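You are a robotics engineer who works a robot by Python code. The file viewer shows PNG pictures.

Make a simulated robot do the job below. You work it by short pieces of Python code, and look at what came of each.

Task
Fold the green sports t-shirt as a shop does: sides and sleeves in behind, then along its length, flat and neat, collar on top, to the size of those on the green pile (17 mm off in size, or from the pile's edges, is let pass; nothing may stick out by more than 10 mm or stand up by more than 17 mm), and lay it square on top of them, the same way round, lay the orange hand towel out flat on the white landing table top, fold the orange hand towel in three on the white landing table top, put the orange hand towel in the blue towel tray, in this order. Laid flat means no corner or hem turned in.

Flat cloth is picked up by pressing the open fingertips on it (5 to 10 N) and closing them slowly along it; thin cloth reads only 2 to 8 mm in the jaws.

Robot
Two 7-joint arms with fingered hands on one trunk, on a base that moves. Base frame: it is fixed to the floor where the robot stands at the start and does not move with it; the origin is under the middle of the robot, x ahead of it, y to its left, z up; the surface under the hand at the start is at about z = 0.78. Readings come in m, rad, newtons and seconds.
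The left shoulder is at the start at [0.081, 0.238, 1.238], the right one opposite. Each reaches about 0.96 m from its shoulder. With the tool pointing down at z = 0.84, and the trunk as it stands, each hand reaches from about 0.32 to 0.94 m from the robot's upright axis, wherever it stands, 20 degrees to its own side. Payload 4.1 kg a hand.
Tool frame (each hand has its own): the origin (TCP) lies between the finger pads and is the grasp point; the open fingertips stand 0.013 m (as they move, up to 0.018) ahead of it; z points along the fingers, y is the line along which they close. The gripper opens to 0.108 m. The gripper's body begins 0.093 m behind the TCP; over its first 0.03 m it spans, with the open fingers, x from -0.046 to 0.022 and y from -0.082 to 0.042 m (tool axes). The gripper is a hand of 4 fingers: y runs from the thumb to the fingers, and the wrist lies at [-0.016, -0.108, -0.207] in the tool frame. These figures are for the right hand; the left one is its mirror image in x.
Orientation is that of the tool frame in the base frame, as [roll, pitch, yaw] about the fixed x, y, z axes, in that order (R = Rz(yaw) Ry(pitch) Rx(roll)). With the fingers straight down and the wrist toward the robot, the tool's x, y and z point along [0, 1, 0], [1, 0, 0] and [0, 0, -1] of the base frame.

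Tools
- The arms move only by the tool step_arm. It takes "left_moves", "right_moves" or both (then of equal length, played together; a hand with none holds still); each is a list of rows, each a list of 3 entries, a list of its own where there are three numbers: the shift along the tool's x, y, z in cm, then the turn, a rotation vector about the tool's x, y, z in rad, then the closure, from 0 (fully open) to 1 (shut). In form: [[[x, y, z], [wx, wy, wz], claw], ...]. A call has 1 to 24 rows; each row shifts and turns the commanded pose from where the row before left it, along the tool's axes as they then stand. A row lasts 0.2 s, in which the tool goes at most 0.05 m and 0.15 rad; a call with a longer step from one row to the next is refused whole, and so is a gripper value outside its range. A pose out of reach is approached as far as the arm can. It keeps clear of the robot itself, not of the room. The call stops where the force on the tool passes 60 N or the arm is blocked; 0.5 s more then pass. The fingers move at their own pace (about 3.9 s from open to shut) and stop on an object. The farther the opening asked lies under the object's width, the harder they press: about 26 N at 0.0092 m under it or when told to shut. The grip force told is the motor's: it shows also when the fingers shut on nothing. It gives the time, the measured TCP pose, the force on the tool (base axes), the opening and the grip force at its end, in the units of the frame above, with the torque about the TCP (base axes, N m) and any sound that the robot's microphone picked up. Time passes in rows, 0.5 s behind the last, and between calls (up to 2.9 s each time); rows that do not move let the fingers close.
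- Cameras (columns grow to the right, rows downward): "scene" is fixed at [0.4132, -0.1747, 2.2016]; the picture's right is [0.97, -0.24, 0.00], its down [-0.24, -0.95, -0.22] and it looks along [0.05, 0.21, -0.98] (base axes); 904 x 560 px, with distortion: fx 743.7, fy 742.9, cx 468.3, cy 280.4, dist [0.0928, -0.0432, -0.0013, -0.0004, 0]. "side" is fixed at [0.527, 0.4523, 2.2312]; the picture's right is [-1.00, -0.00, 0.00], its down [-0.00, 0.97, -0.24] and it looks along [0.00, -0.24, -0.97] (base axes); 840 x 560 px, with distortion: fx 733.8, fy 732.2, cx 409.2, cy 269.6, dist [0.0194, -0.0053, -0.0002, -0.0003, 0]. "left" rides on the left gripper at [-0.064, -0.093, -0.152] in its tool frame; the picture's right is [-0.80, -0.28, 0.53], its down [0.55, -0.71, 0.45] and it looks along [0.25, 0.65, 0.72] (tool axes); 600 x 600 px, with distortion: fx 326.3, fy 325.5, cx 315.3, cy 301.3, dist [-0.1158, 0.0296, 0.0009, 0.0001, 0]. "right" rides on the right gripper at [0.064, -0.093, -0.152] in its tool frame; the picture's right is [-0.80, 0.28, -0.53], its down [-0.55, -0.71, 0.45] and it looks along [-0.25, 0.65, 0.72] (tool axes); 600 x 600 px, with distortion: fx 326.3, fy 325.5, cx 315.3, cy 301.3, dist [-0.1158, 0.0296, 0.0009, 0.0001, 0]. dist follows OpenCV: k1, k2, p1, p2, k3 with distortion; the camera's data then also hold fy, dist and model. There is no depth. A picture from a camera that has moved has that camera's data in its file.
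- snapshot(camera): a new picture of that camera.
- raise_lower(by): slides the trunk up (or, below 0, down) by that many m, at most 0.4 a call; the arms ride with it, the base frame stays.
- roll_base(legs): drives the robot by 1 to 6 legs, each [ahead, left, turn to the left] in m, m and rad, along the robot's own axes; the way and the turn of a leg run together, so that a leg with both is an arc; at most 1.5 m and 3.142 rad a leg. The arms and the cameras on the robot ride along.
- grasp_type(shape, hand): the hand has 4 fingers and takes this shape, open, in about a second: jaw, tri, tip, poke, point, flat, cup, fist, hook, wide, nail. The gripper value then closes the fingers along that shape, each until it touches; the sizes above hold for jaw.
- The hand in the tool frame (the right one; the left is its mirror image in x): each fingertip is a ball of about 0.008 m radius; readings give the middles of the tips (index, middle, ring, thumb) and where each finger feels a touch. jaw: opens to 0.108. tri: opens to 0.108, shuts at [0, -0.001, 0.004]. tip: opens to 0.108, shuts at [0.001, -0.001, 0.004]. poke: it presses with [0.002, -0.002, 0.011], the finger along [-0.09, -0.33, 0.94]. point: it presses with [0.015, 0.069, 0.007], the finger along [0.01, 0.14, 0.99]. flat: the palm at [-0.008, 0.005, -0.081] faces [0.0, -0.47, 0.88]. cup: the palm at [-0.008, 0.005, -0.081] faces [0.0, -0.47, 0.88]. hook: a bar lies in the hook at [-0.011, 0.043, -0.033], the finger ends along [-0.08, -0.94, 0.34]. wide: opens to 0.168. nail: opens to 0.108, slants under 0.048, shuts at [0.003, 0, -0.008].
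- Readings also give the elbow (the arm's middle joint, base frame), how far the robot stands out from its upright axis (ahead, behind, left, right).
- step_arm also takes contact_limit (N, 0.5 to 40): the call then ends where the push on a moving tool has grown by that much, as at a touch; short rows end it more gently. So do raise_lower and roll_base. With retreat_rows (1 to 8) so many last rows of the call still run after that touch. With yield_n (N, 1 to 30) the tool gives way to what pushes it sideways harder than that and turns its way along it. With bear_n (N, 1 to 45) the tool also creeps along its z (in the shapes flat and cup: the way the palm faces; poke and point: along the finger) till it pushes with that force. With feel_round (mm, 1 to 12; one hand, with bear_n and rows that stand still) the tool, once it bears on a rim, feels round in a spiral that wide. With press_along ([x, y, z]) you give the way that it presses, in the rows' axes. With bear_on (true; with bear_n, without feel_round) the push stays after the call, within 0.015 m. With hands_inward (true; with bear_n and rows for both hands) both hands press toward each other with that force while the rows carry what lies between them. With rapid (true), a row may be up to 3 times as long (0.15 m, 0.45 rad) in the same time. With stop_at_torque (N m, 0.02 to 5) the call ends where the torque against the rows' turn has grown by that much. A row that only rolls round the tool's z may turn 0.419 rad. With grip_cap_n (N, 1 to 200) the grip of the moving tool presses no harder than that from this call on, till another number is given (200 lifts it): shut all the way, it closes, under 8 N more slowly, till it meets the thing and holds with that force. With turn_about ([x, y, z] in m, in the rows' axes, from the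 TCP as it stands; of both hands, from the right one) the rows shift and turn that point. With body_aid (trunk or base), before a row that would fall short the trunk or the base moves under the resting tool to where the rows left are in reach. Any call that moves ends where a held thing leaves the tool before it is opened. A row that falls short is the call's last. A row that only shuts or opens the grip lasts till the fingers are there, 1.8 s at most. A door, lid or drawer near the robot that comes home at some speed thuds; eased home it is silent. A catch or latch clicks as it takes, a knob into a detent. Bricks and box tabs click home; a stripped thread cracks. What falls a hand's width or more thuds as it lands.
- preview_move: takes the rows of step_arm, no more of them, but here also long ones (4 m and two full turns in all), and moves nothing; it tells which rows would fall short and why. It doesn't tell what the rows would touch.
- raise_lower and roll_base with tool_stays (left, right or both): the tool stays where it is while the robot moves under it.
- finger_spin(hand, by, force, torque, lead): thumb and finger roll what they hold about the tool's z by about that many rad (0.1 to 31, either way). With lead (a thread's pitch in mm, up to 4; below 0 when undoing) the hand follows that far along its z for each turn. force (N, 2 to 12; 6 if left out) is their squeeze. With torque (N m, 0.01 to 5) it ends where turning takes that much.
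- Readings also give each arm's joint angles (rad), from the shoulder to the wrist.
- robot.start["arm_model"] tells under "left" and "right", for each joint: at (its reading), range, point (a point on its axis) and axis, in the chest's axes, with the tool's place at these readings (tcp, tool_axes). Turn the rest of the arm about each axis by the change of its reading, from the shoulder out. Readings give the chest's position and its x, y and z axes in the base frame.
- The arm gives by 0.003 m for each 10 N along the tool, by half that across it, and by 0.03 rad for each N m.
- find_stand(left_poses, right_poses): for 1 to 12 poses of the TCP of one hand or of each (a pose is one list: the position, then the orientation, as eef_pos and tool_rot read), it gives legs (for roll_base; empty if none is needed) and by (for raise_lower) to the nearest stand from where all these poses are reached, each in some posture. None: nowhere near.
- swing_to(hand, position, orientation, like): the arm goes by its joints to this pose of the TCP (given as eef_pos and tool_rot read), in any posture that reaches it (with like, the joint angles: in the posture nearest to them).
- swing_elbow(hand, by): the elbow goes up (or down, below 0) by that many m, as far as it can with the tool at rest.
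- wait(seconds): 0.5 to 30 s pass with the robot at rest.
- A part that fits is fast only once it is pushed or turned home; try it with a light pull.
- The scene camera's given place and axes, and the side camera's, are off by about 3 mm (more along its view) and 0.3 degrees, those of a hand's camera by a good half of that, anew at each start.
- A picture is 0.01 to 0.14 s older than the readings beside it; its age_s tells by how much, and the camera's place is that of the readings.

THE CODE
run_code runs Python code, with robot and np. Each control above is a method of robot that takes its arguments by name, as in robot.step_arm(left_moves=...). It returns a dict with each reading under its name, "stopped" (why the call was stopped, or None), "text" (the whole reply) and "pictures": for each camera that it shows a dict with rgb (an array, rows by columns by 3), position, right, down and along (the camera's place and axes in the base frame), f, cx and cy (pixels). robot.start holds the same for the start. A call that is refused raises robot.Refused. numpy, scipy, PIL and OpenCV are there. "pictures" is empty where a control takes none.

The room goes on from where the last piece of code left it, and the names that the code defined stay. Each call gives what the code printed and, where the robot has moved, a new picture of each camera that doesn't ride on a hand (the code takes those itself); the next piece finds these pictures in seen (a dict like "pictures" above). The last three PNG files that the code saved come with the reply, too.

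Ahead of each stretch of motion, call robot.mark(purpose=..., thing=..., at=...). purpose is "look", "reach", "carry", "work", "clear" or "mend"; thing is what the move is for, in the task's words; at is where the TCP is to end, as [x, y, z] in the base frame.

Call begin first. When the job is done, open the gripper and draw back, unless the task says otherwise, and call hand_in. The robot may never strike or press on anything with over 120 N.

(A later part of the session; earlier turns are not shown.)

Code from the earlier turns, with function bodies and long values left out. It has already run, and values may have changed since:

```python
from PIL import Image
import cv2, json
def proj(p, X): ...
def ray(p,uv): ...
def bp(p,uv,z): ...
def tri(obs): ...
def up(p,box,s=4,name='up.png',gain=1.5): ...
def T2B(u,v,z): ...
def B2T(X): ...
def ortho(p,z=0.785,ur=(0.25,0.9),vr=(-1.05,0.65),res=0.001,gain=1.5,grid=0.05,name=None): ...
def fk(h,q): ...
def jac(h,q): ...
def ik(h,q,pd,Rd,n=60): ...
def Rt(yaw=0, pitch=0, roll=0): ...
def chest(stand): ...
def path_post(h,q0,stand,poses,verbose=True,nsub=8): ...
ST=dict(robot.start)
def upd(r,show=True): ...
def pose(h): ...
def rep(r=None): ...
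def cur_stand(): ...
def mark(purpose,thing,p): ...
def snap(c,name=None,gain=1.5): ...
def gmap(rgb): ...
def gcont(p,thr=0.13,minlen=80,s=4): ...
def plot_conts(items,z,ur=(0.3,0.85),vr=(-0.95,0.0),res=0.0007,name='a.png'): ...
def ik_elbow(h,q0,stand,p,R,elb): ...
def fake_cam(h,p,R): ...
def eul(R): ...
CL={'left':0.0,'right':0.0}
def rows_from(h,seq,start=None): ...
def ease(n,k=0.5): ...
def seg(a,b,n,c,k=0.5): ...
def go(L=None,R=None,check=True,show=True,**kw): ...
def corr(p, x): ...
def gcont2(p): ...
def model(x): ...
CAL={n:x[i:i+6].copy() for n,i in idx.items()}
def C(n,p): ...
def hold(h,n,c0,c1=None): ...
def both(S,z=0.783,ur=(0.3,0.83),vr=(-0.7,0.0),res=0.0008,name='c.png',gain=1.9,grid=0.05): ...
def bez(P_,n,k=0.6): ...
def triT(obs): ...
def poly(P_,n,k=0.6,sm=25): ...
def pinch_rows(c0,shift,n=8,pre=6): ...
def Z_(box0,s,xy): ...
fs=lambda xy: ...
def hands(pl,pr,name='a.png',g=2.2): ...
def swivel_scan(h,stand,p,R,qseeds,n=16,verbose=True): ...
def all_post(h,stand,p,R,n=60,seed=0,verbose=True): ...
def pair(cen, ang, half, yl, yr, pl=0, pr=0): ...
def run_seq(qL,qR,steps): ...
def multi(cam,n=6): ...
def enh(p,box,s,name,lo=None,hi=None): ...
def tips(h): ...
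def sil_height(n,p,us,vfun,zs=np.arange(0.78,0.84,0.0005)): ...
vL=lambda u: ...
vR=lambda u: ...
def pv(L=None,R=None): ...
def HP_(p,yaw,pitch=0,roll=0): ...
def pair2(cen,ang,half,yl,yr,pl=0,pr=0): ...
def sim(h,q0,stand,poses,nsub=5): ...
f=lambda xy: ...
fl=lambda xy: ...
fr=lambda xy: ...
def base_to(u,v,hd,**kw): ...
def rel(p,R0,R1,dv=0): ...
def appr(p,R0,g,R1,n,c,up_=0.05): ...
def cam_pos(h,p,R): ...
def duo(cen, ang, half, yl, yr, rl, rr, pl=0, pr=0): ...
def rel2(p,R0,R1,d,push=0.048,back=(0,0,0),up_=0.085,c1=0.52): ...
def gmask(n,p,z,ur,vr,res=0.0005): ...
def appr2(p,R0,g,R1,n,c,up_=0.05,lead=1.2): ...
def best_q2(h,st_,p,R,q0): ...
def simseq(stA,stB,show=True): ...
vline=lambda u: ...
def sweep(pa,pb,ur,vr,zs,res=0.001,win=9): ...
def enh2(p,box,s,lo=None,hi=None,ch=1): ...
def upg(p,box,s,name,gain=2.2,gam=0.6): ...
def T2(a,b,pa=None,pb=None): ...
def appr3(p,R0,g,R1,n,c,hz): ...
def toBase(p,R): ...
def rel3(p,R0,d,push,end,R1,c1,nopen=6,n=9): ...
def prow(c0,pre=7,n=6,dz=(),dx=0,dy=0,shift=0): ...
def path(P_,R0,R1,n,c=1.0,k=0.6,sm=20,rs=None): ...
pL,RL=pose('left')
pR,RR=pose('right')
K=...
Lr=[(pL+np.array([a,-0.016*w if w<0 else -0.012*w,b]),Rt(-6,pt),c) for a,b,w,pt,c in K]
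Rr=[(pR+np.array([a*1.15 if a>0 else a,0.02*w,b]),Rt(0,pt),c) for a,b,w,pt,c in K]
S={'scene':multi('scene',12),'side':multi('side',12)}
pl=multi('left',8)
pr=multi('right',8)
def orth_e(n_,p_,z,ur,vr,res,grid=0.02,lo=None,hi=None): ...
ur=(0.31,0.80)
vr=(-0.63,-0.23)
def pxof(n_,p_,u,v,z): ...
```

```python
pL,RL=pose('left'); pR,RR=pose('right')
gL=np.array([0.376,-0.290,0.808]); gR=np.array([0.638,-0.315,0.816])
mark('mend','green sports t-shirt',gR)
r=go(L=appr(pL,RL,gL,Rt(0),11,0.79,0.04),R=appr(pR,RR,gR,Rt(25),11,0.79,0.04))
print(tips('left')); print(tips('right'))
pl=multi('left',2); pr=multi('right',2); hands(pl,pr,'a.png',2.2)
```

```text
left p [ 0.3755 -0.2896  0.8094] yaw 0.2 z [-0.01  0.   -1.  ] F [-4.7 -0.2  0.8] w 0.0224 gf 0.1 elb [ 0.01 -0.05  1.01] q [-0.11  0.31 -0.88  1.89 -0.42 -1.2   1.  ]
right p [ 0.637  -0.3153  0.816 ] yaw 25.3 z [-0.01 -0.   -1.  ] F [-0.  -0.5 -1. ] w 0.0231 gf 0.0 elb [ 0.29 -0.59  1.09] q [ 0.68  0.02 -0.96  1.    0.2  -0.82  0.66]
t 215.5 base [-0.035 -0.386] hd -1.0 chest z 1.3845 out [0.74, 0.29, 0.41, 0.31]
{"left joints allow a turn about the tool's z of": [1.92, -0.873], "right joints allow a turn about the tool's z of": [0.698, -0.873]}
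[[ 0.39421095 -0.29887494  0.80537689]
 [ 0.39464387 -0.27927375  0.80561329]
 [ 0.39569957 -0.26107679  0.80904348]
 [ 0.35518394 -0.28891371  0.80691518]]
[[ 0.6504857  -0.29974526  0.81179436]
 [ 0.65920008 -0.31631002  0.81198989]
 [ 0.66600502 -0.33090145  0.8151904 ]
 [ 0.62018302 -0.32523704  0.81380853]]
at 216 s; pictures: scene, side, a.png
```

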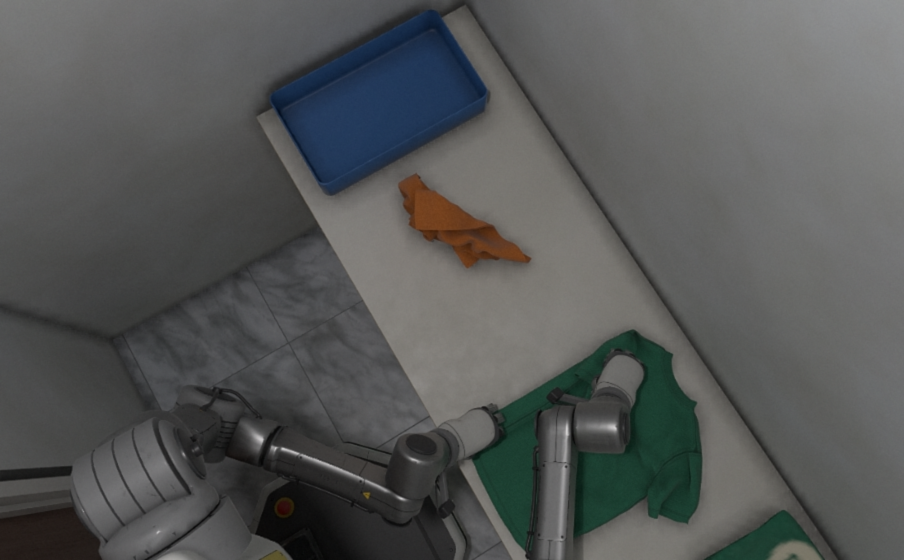

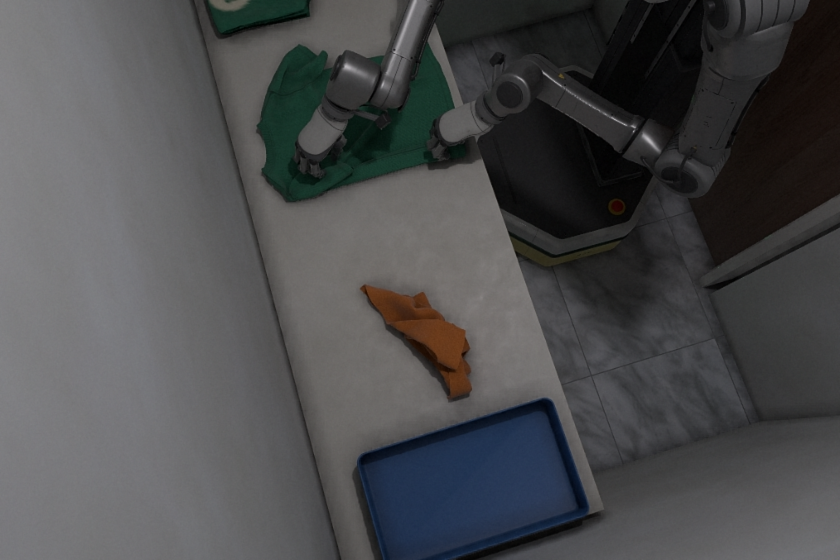

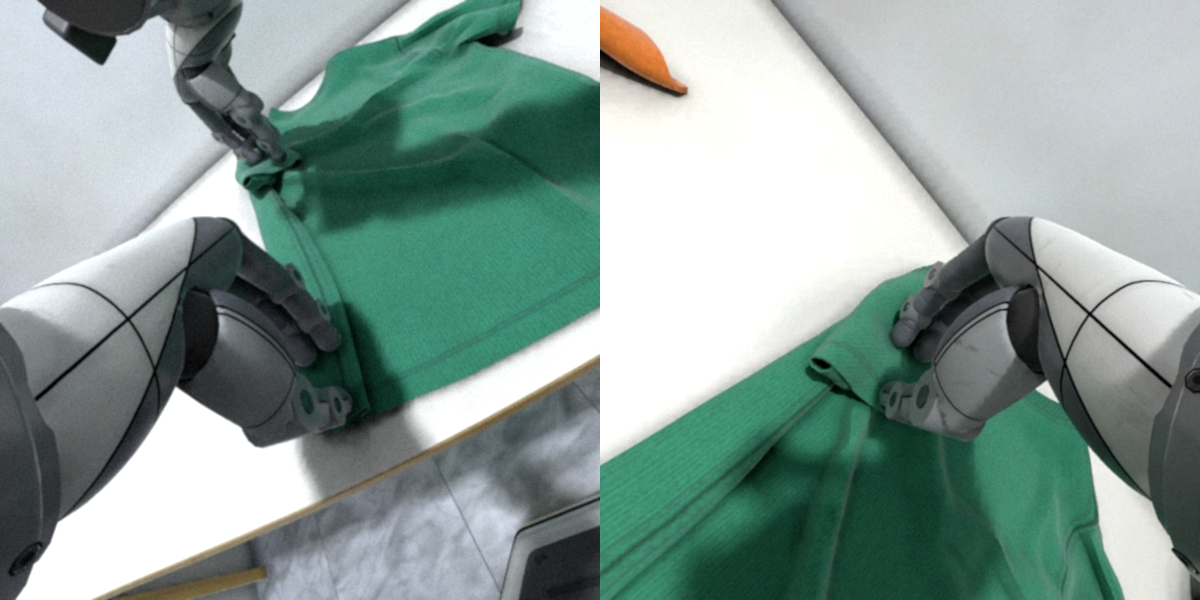

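```python
mark('mend','green sports t-shirt',[0.641,-0.313,0.797])
r=upd(robot.step_arm(left_moves=prow(0.79,6,5,(0.3,),0,0.1),right_moves=prow(0.79,6,5,(0.6,0.3),0,0.4),bear_n=4.5))
CL['left']=CL['right']=1.0
pL,RL=pose('left'); pR,RR=pose('right')
Lr=[(q,RL,1.0) for q in bez([pL,pL+[0,0,0.018],pL+[0,-0.02,0.026]],4,0.7)]
Rr=[(q,RR,1.0) for q in bez([pR,pR+[0,0,0.025],pR+[0,-0.025,0.035]],4,0.7)]
r=go(L=Lr,R=Rr)
pl=multi('left',2); pr=multi('right',2); hands(pl,pr,'a.png',2.2)
```

```text
left p [ 0.3764 -0.2911  0.7944] yaw 0.1 z [ 0. -0. -1.] F [-2.6 -1.9  5.2] w 0.0056 gf 25.9 elb [ 0.01 -0.06  1.01] q [-0.12  0.3  -0.88  1.84 -0.43 -1.15  1.02]
right p [ 0.6407 -0.3117  0.7968] yaw 25.5 z [-0.  0. -1.] F [-1.2  0.4  5.9] w 0.0038 gf 26.3 elb [ 0.29 -0.57  1.1 ] q [ 0.7  -0.02 -0.97  0.87  0.2  -0.73  0.65]
t 220.6 base [-0.035 -0.386] hd -1.0 chest z 1.3846 out [0.73, 0.29, 0.41, 0.31]
{'left_mean force': [-1.93, -0.43, 2.62], 'right_mean force': [0.54, -0.66, 3.67], "left joints allow a turn about the tool's z of": [1.745, -0.873], "right joints allow a turn about the tool's z of": [0.524, -0.698]}
STOPPED: stopped in row 4 (left hand): the held thing left the tool; the commanded pose is now the measured one
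left p [ 0.3763 -0.3102  0.8188] yaw 0.2 z [-0.01  0.   -1.  ] F [-3.8 -1.9 -0.4] w 0.0 gf 2.7 elb [ 0.02 -0.07  1.01] q [-0.1   0.26 -0.9   1.89 -0.44 -1.24  0.99]
right p [ 0.6401 -0.3383  0.8296] yaw 25.4 z [-0.01 -0.   -1.  ] F [ 2.5 -0.  -1. ] w 0.0 gf 26.1 elb [ 0.28 -0.61  1.09] q [ 0.66  0.08 -0.94  1.1   0.22 -0.87  0.62]
t 221.9 base [-0.035 -0.386] hd -1.0 chest z 1.3845 out [0.73, 0.29, 0.39, 0.31]
{"left joints allow a turn about the tool's z of": [2.618, -0.873], "right joints allow a turn about the tool's z of": [0.873, -1.047], 'stopped in row 4 (left hand)': 'the held thing left the tool; the commanded pose is now the measured one'}
at 222 s; pictures: scene, side, a.png
```

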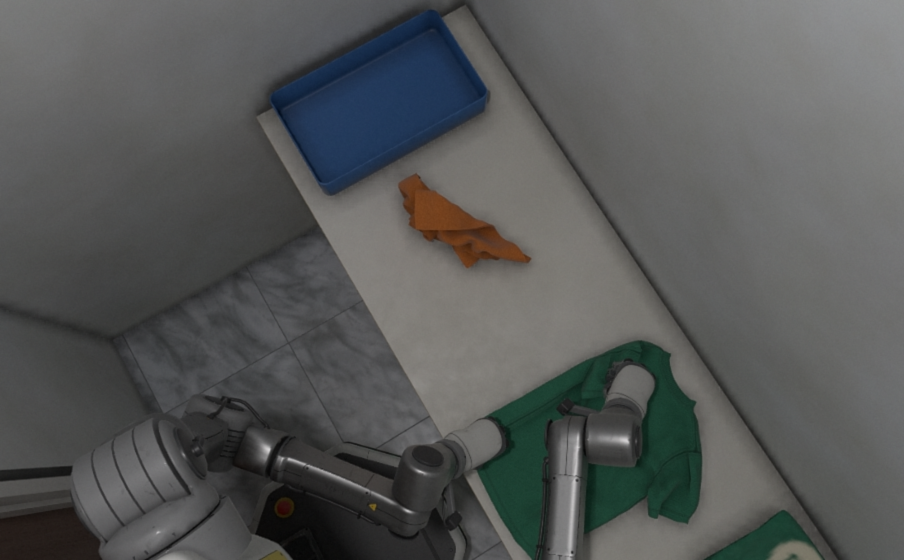

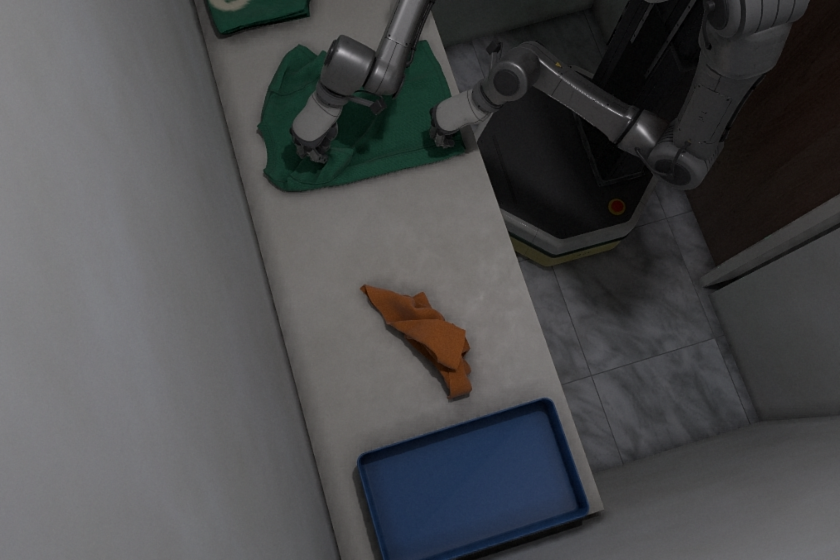

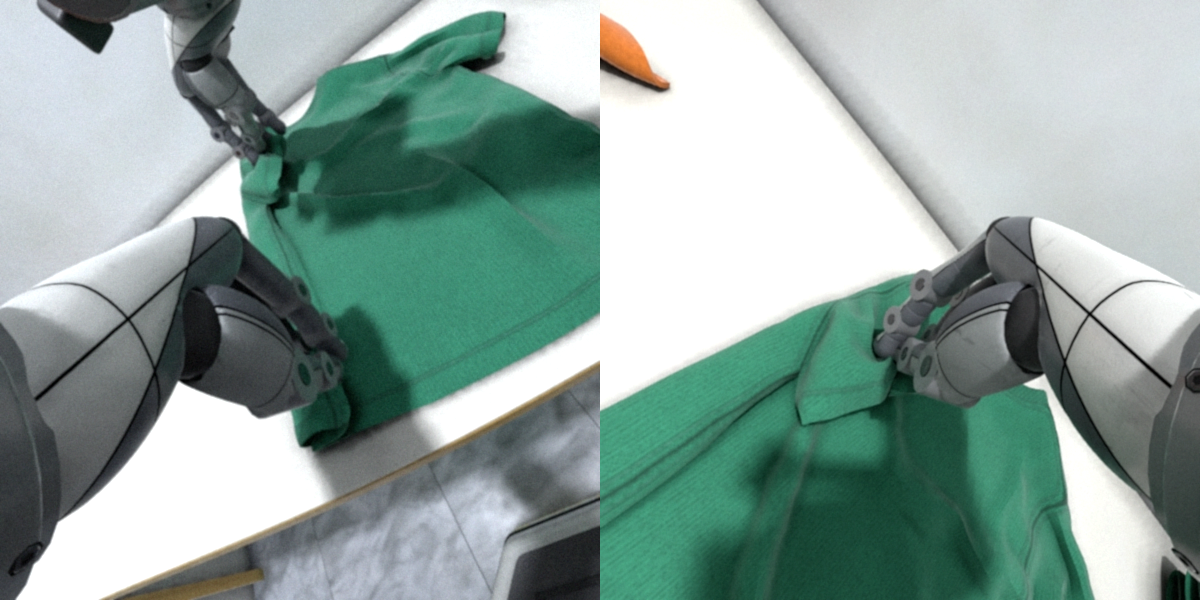

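```python
pl=multi('left',6); pr=multi('right',6); S={'scene':multi('scene',6),'side':multi('side',6)}
upg(pl,(230,250,430,480),4,'a.png',3.0,0.8)
ur=(0.31,0.80); vr=(-0.50,-0.22)
Image.fromarray(np.hstack([orth_e('scene',S['scene'],0.787,ur,vr,0.0006),orth_e('side',S['side'],0.787,ur,vr,0.0006),orth_e('left',pl,0.787,ur,vr,0.0006)])).save('b.png')
print(tips('left'),tips('right'))
```

```text
[[ 0.38615312 -0.31907473  0.81292694]
 [ 0.38060575 -0.30030041  0.81619524]
 [ 0.38045914 -0.28320545  0.81852996]
 [ 0.37746002 -0.31251564  0.8182887 ]] [[ 0.63896285 -0.32210984  0.82549728]
 [ 0.65017841 -0.34501401  0.82594459]
 [ 0.65366304 -0.36163241  0.82893391]
 [ 0.64339023 -0.33275131  0.83137753]]
at 222 s; pictures: a.png, b.png
```

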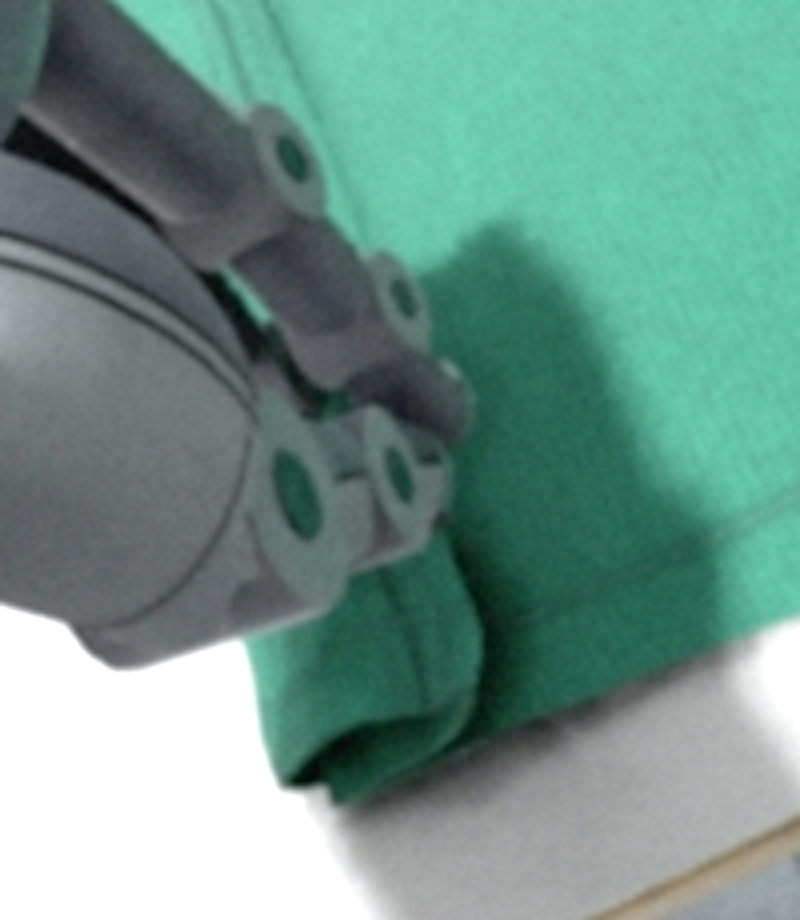

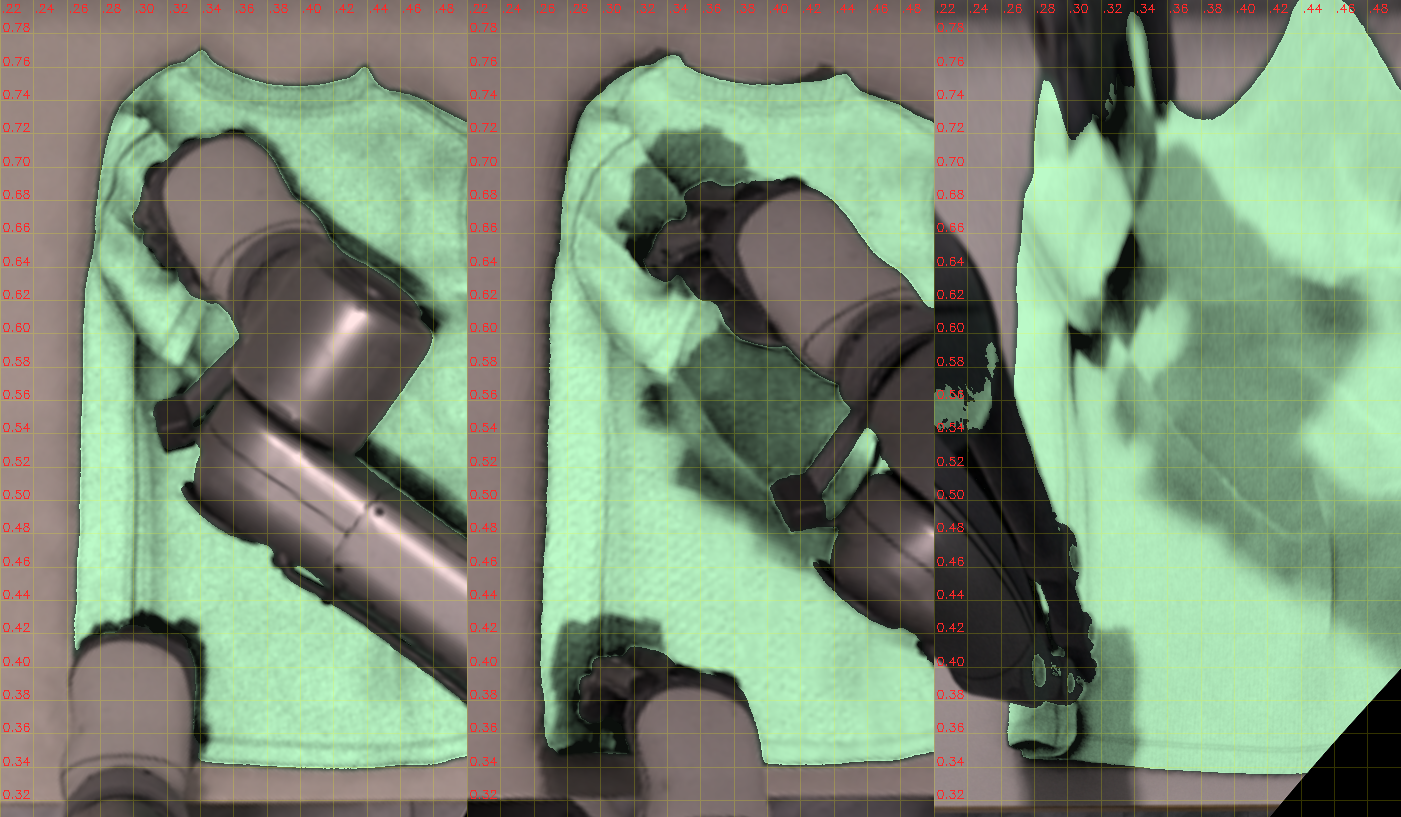

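```python
pL,RL=pose('left')
g=np.array([0.386,-0.289,0.806])
mark('mend','green sports t-shirt',g)
Lr=[(q,RL,c) for q,c in zip(bez([pL,(0.383,-0.292,0.822),g],6,0.7),[0.9,0.82,0.75,0.68,0.68,0.68])]
r=go(L=Lr,show=False)
print(tips('left'))
r=upd(robot.step_arm(left_moves=prow(0.68,6,8,(0.2,)),bear_n=6)); CL['left']=1.0
pl=multi('left',2); upg(pl,(230,250,430,480),4,'a.png',3.0,0.8);
```

```text
[[ 0.41150075 -0.29769668  0.8021395 ]
 [ 0.41053515 -0.27899977  0.80208193]
 [ 0.41119763 -0.26130599  0.80641334]
 [ 0.35937066 -0.28777998  0.80315106]]
left p [ 0.3869 -0.2896  0.7949] yaw 0.1 z [-0. -0. -1.] F [ 0.1 -1.   7. ] w 0.0084 gf 26.0 elb [ 0.02 -0.06  1.01] q [-0.1   0.29 -0.86  1.83 -0.42 -1.14  1.  ]
right p [ 0.6399 -0.3383  0.8296] yaw 25.4 z [-0.01 -0.   -1.  ] F [ 2.5 -0.  -1. ] w 0.0 gf 26.6 elb [ 0.29 -0.61  1.09] q [ 0.66  0.08 -0.94  1.09  0.22 -0.87  0.62]
t 228.7 base [-0.035 -0.386] hd -1.0 chest z 1.3845 out [0.73, 0.29, 0.4, 0.31]
{'left_mean force': [-0.22, -0.22, 4.9], 'right_mean force': [2.39, 0.71, -0.97], "left joints allow a turn about the tool's z of": [1.745, -0.873]}
at 229 s; pictures: scene, side, a.png
```

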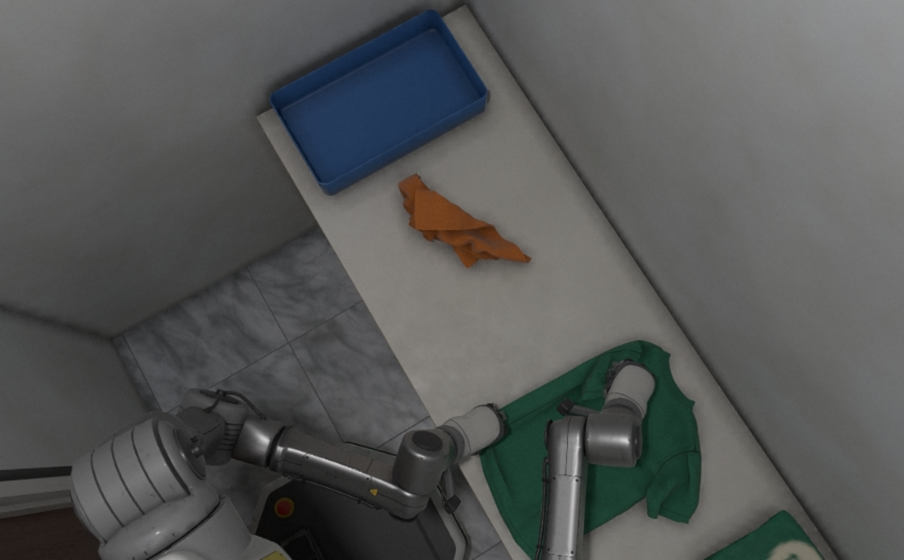

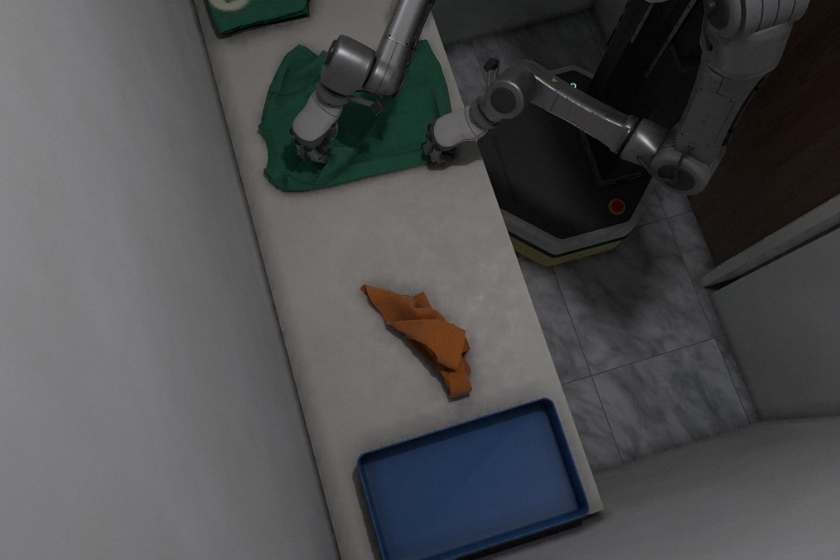

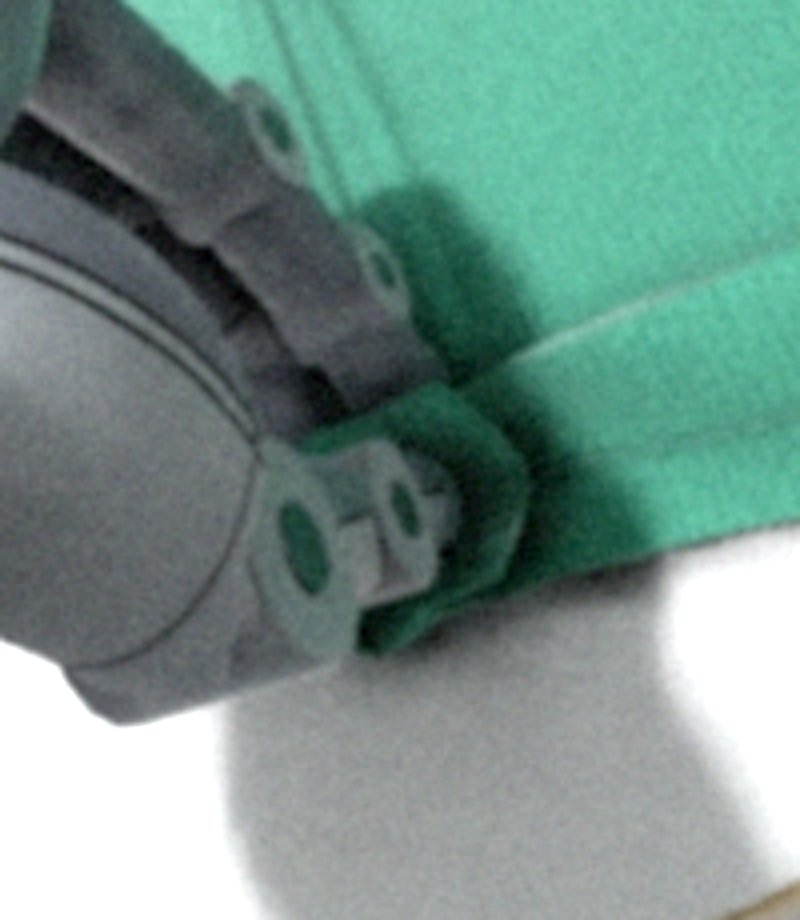

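```python
pL,RL=pose('left')
Lr=[(q,RL,1.0) for q in bez([pL,pL+[0,0,0.018],pL+[-0.002,-0.016,0.027]],4,0.7)]
r=go(L=Lr)
pl=multi('left',3); upg(pl,(230,230,480,480),4,'a.png',3.0,0.8);
```

```text
left p [ 0.3845 -0.305   0.8181] yaw 0.1 z [-0.01  0.   -1.  ] F [-1.2 -1.3 -2. ] w 0.007 gf 25.8 elb [ 0.02 -0.07  1.01] q [-0.1   0.26 -0.87  1.89 -0.42 -1.23  0.97]
right p [ 0.6401 -0.3383  0.8295] yaw 25.4 z [-0.01 -0.   -1.  ] F [ 2.6 -0.  -0.7] w 0.0 gf 26.0 elb [ 0.29 -0.61  1.09] q [ 0.66  0.08 -0.94  1.1   0.22 -0.87  0.62]
t 230.0 base [-0.035 -0.386] hd -1.0 chest z 1.3845 out [0.73, 0.29, 0.39, 0.31]
{"left joints allow a turn about the tool's z of": [2.618, -0.873]}
at 230 s; pictures: scene, side, a.png
```

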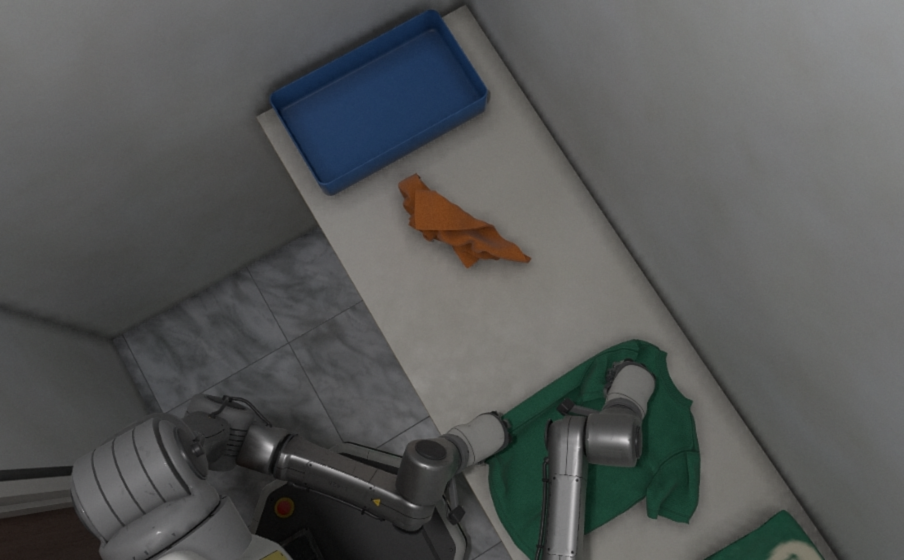

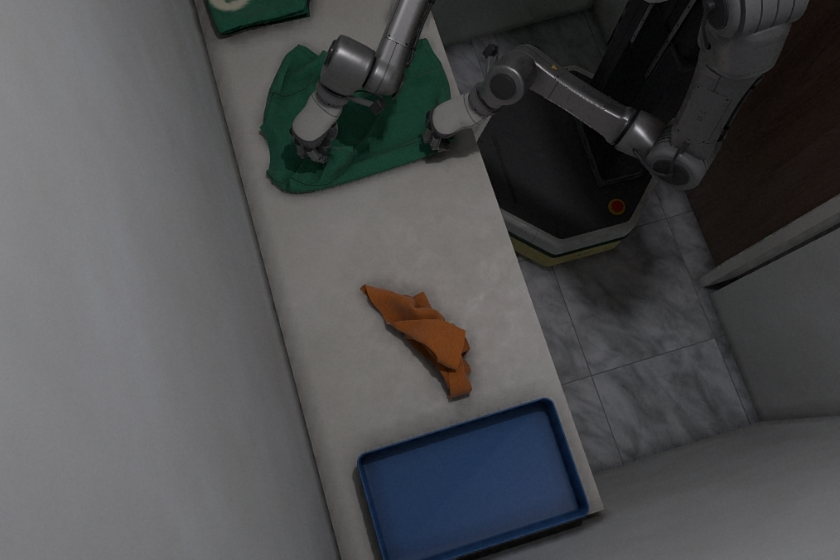

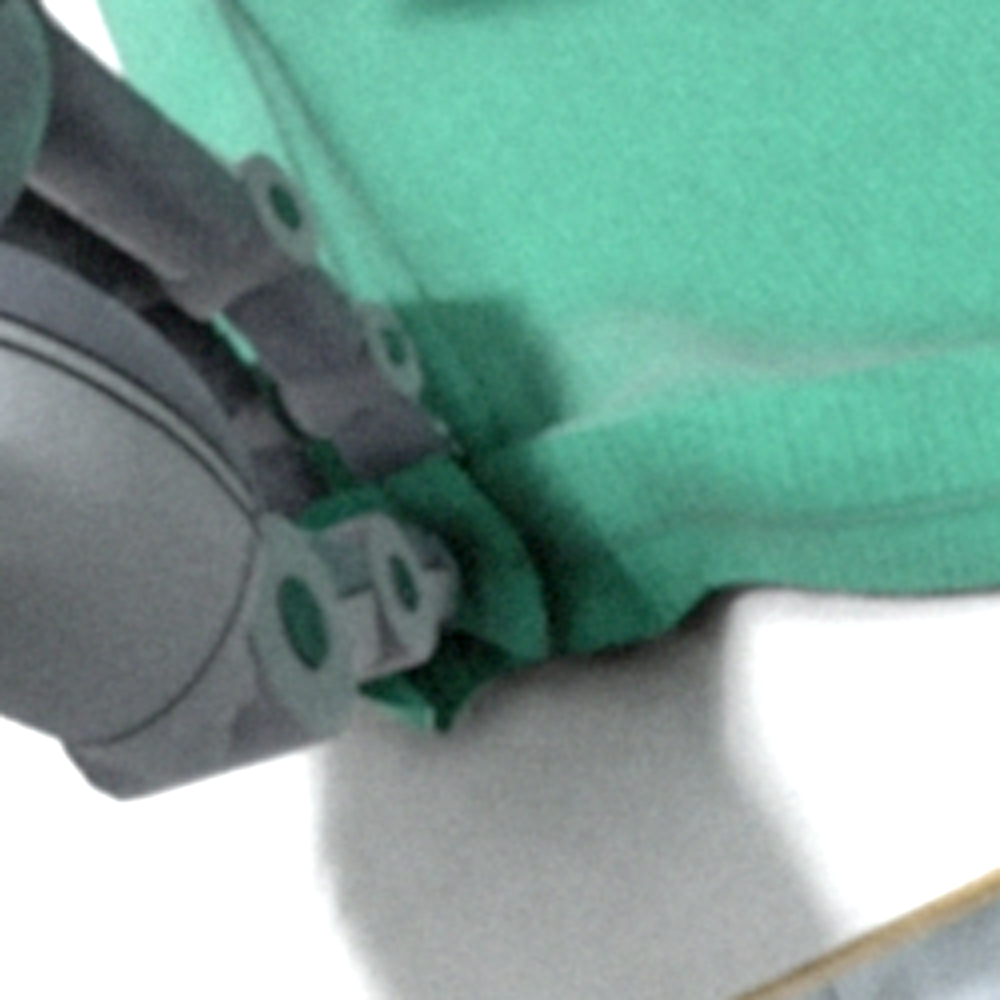

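```python
pL,RL=pose('left')
mark('mend','green sports t-shirt',[0.383,-0.287,0.806])
K=[((0.383,-0.295,0.811),1),((0.381,-0.286,0.803),1),((0.379,-0.284,0.8005),0.93),((0.377,-0.284,0.800),0.86),((0.374,-0.284,0.800),0.8),((0.372,-0.284,0.8005),0.74),((0.370,-0.284,0.802),0.68),((0.370,-0.284,0.808),0.66),((0.372,-0.285,0.818),0.66),((0.377,-0.286,0.824),0.70),((0.381,-0.287,0.824),0.74)]
r=go(L=[(np.array(p),Rt(0),c) for p,c in K])
pl=multi('left',3); upg(pl,(230,230,480,480),4,'a.png',3.0,0.8)
S={'scene':multi('scene',4),'side':multi('side',4)}
ur=(0.31,0.60); vr=(-0.45,-0.22)
Image.fromarray(np.hstack([orth_e('scene',S['scene'],0.787,ur,vr,0.0005),orth_e('side',S['side'],0.787,ur,vr,0.0005),orth_e('left',pl,0.789,ur,vr,0.0005)])).save('b.png')
```

```text
left p [ 0.3806 -0.2876  0.8239] yaw 0.2 z [-0. -0. -1.] F [-3.2 -1.7 -0.4] w 0.0294 gf 3.1 elb [ 0.01 -0.06  1.01] q [-0.12  0.3  -0.86  1.93 -0.41 -1.23  0.96]
right p [ 0.6402 -0.3381  0.8294] yaw 25.4 z [-0.01 -0.   -1.  ] F [ 2.6  0.2 -0.7] w 0.0 gf 25.9 elb [ 0.29 -0.61  1.09] q [ 0.66  0.08 -0.94  1.1   0.22 -0.87  0.62]
t 232.7 base [-0.035 -0.386] hd -1.0 chest z 1.3842 out [0.73, 0.29, 0.41, 0.31]
{"left joints allow a turn about the tool's z of": [2.793, -0.873]}
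at 233 s; pictures: scene, side, a.png, b.png
```

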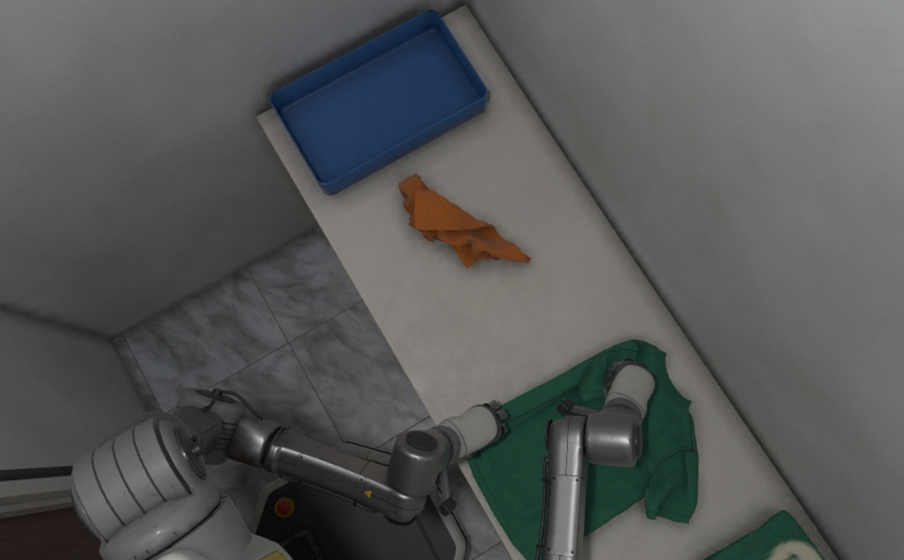

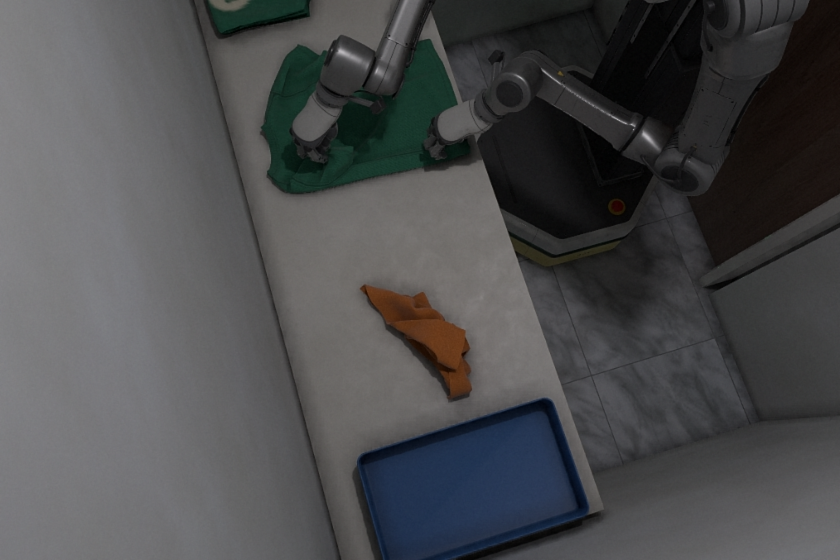

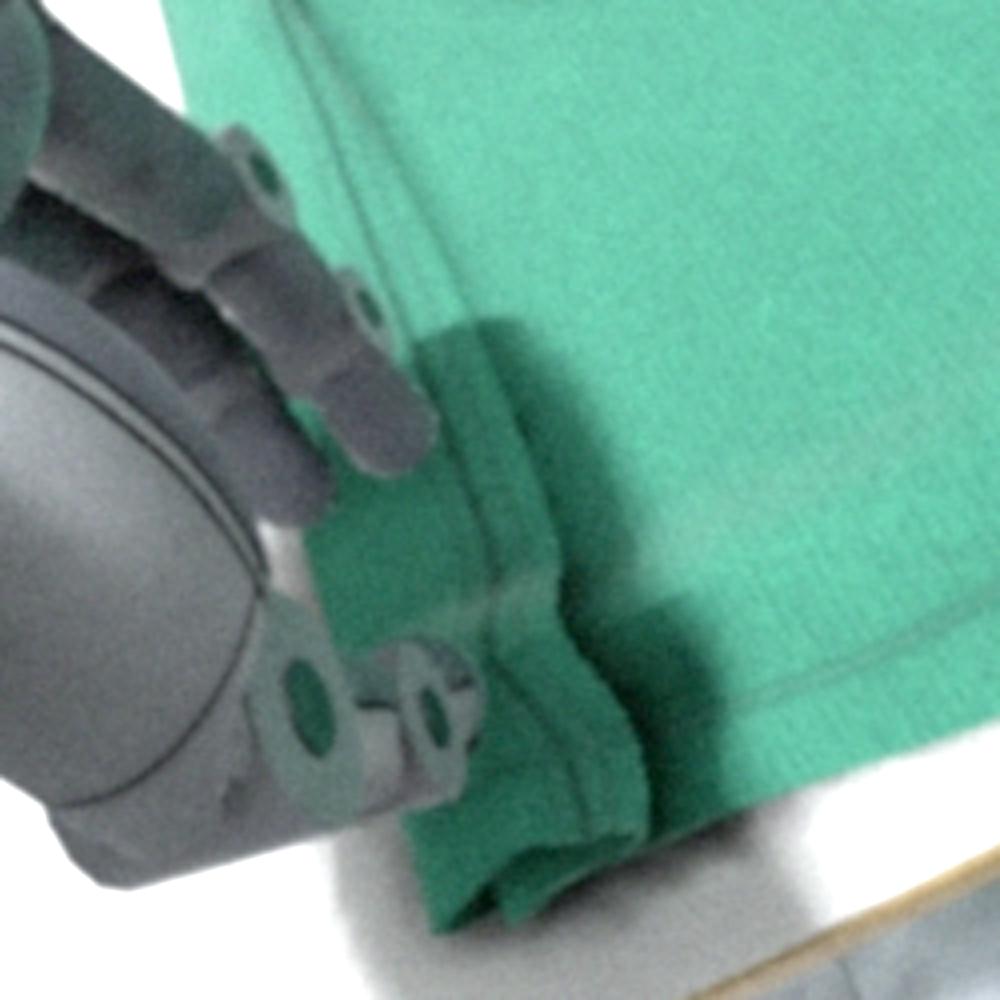

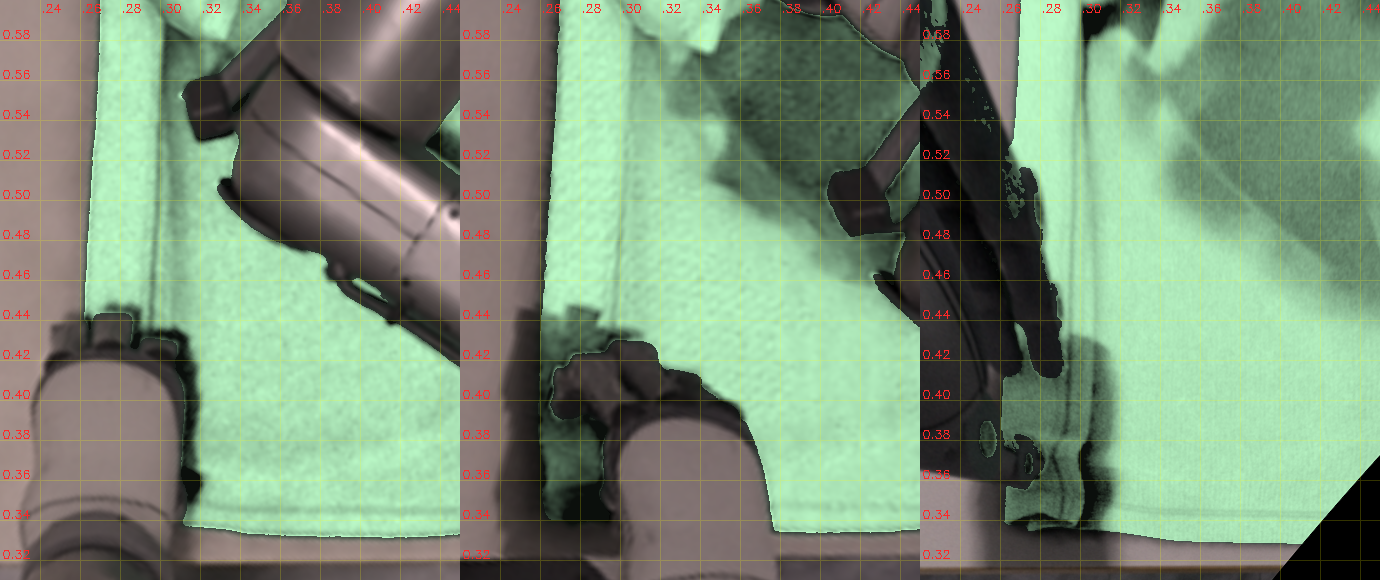

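```python
pL,RL=pose('left')
g=np.array([0.373,-0.291,0.806]); mark('mend','green sports t-shirt',g)
r=go(L=seg((pL,RL),(g,Rt(0)),3,0.745),show=False)
r=upd(robot.step_arm(left_moves=prow(0.745,6,7,(0.2,)),bear_n=5.5)); CL['left']=1.0
pL,RL=pose('left')
Lr=[(q,RL,1.0) for q in bez([pL,pL+[0,0,0.016],pL+[0,-0.014,0.024]],5,0.7)]
r=go(L=Lr)
pl=multi('left',3); upg(pl,(230,230,480,480),4,'a.png',3.0,0.8);
```

```text
left p [ 0.3733 -0.2909  0.7952] yaw 0.0 z [ 0.01  0.   -1.  ] F [-0.8 -1.7  6. ] w 0.0084 gf 26.4 elb [ 0.   -0.06  1.01] q [-0.14  0.29 -0.87  1.85 -0.46 -1.14  1.  ]
right p [ 0.64   -0.3382  0.8295] yaw 25.4 z [-0.01 -0.   -1.  ] F [ 2.6  0.2 -0.7] w 0.0 gf 25.9 elb [ 0.29 -0.61  1.09] q [ 0.66  0.08 -0.94  1.09  0.22 -0.87  0.62]
t 237.9 base [-0.035 -0.386] hd -1.0 chest z 1.3842 out [0.73, 0.29, 0.4, 0.31]
{'left_mean force': [-0.47, -1.27, 4.22], 'right_mean force': [2.4, 0.94, -0.77], "left joints allow a turn about the tool's z of": [1.92, -0.873]}
left p [ 0.3728 -0.3045  0.8171] yaw 0.1 z [ 0.  0. -1.] F [-0.8 -0.1  1.5] w 0.0035 gf 26.2 elb [ 0.01 -0.07  1.01] q [-0.13  0.26 -0.88  1.9  -0.46 -1.22  0.97]
right p [ 0.64   -0.3382  0.8295] yaw 25.4 z [-0.01 -0.   -1.  ] F [ 2.6  0.2 -0.8] w 0.0 gf 25.5 elb [ 0.29 -0.61  1.09] q [ 0.66  0.08 -0.94  1.1   0.22 -0.87  0.62]
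t 239.4 base [-0.035 -0.386] hd -1.0 chest z 1.3842 out [0.73, 0.29, 0.39, 0.31]
{"left joints allow a turn about the tool's z of": [2.618, -0.873]}
at 240 s; pictures: scene, side, a.png
```

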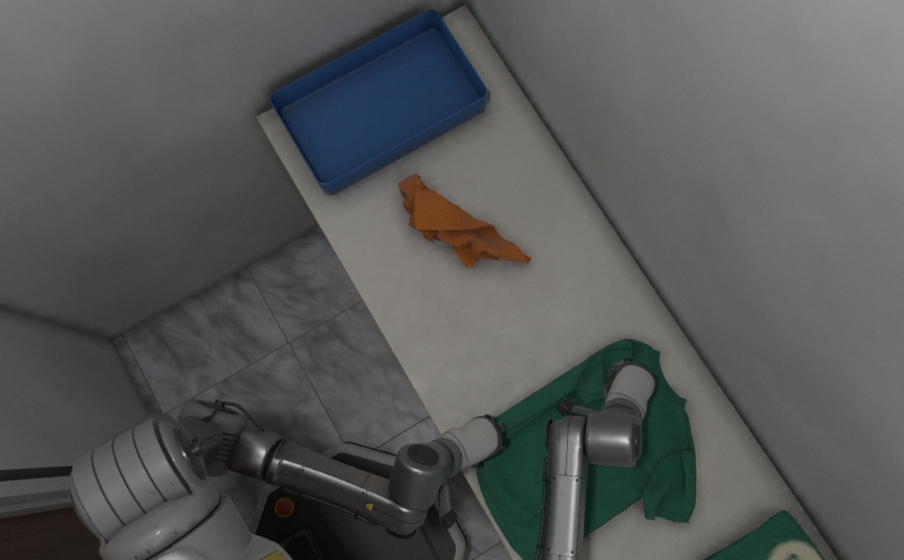

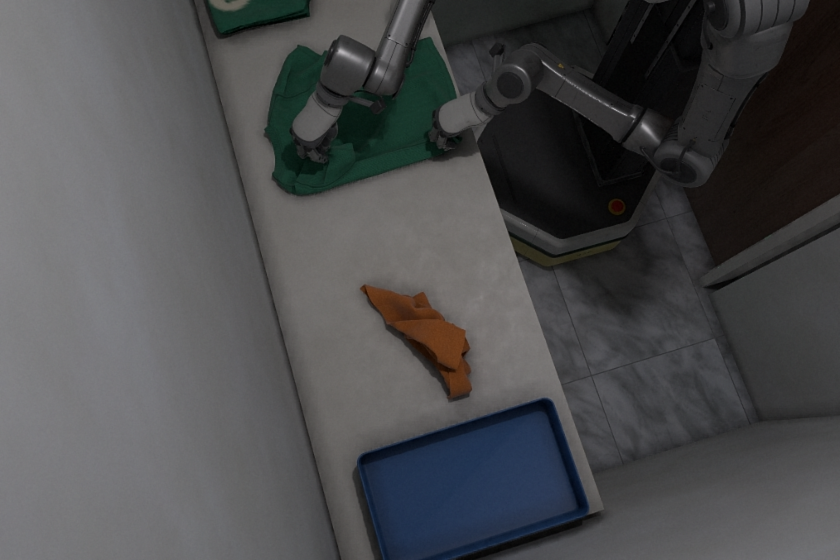

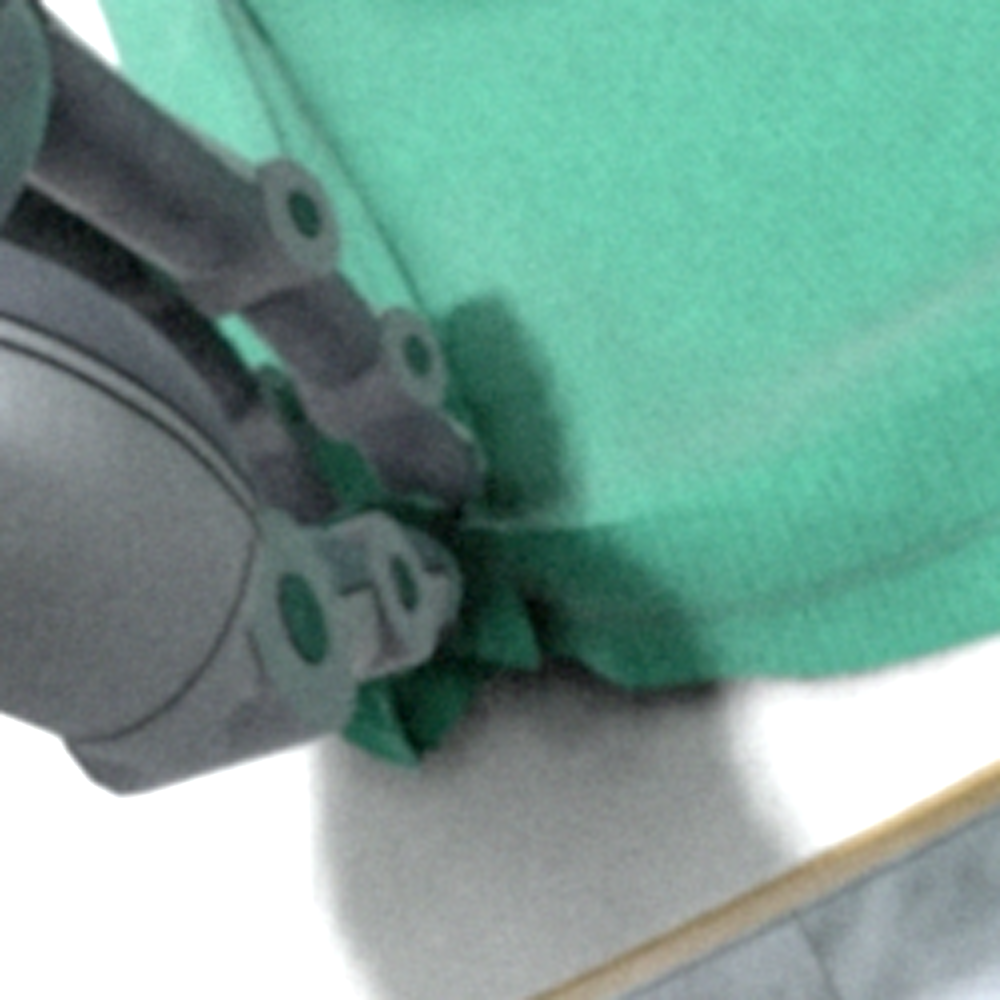

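```python
pL,RL=pose('left')
pl0=multi('left',3)
r=go(L=seg((pL,RL),(pL+np.array([-0.002,-0.02,0.008]),RL),4,1.0))
pl=multi('left',3)
Image.fromarray(np.hstack([upg(pl0,(230,230,480,480),3,None,3.0,0.8),upg(pl,(230,230,480,480),3,None,3.0,0.8)])).save('a.png')
S={'scene':multi('scene',4),'side':multi('side',4)}
Image.fromarray(np.hstack([upg(S['side'],(380,70,500,190),6,None,3.0,0.8),upg(S['scene'],(430,390,550,510),6,None,3.0,0.8)])).save('b.png')
```

```text
left p [ 0.3707 -0.3249  0.8252] yaw 0.1 z [ 0.  0. -1.] F [-2.5 -0.5 -0.4] w 0.0014 gf 25.7 elb [ 0.01 -0.09  1.01] q [-0.13  0.22 -0.9   1.9  -0.48 -1.25  0.96]
right p [ 0.6401 -0.3383  0.8295] yaw 25.4 z [-0.01 -0.   -1.  ] F [ 2.5  0.2 -0.8] w 0.0 gf 26.2 elb [ 0.29 -0.61  1.09] q [ 0.66  0.08 -0.94  1.1   0.22 -0.87  0.62]
t 240.9 base [-0.035 -0.386] hd -1.0 chest z 1.3842 out [0.73, 0.29, 0.37, 0.31]
{"left joints allow a turn about the tool's z of": [2.618, -0.698]}
at 241 s; pictures: scene, side, a.png, b.png
```

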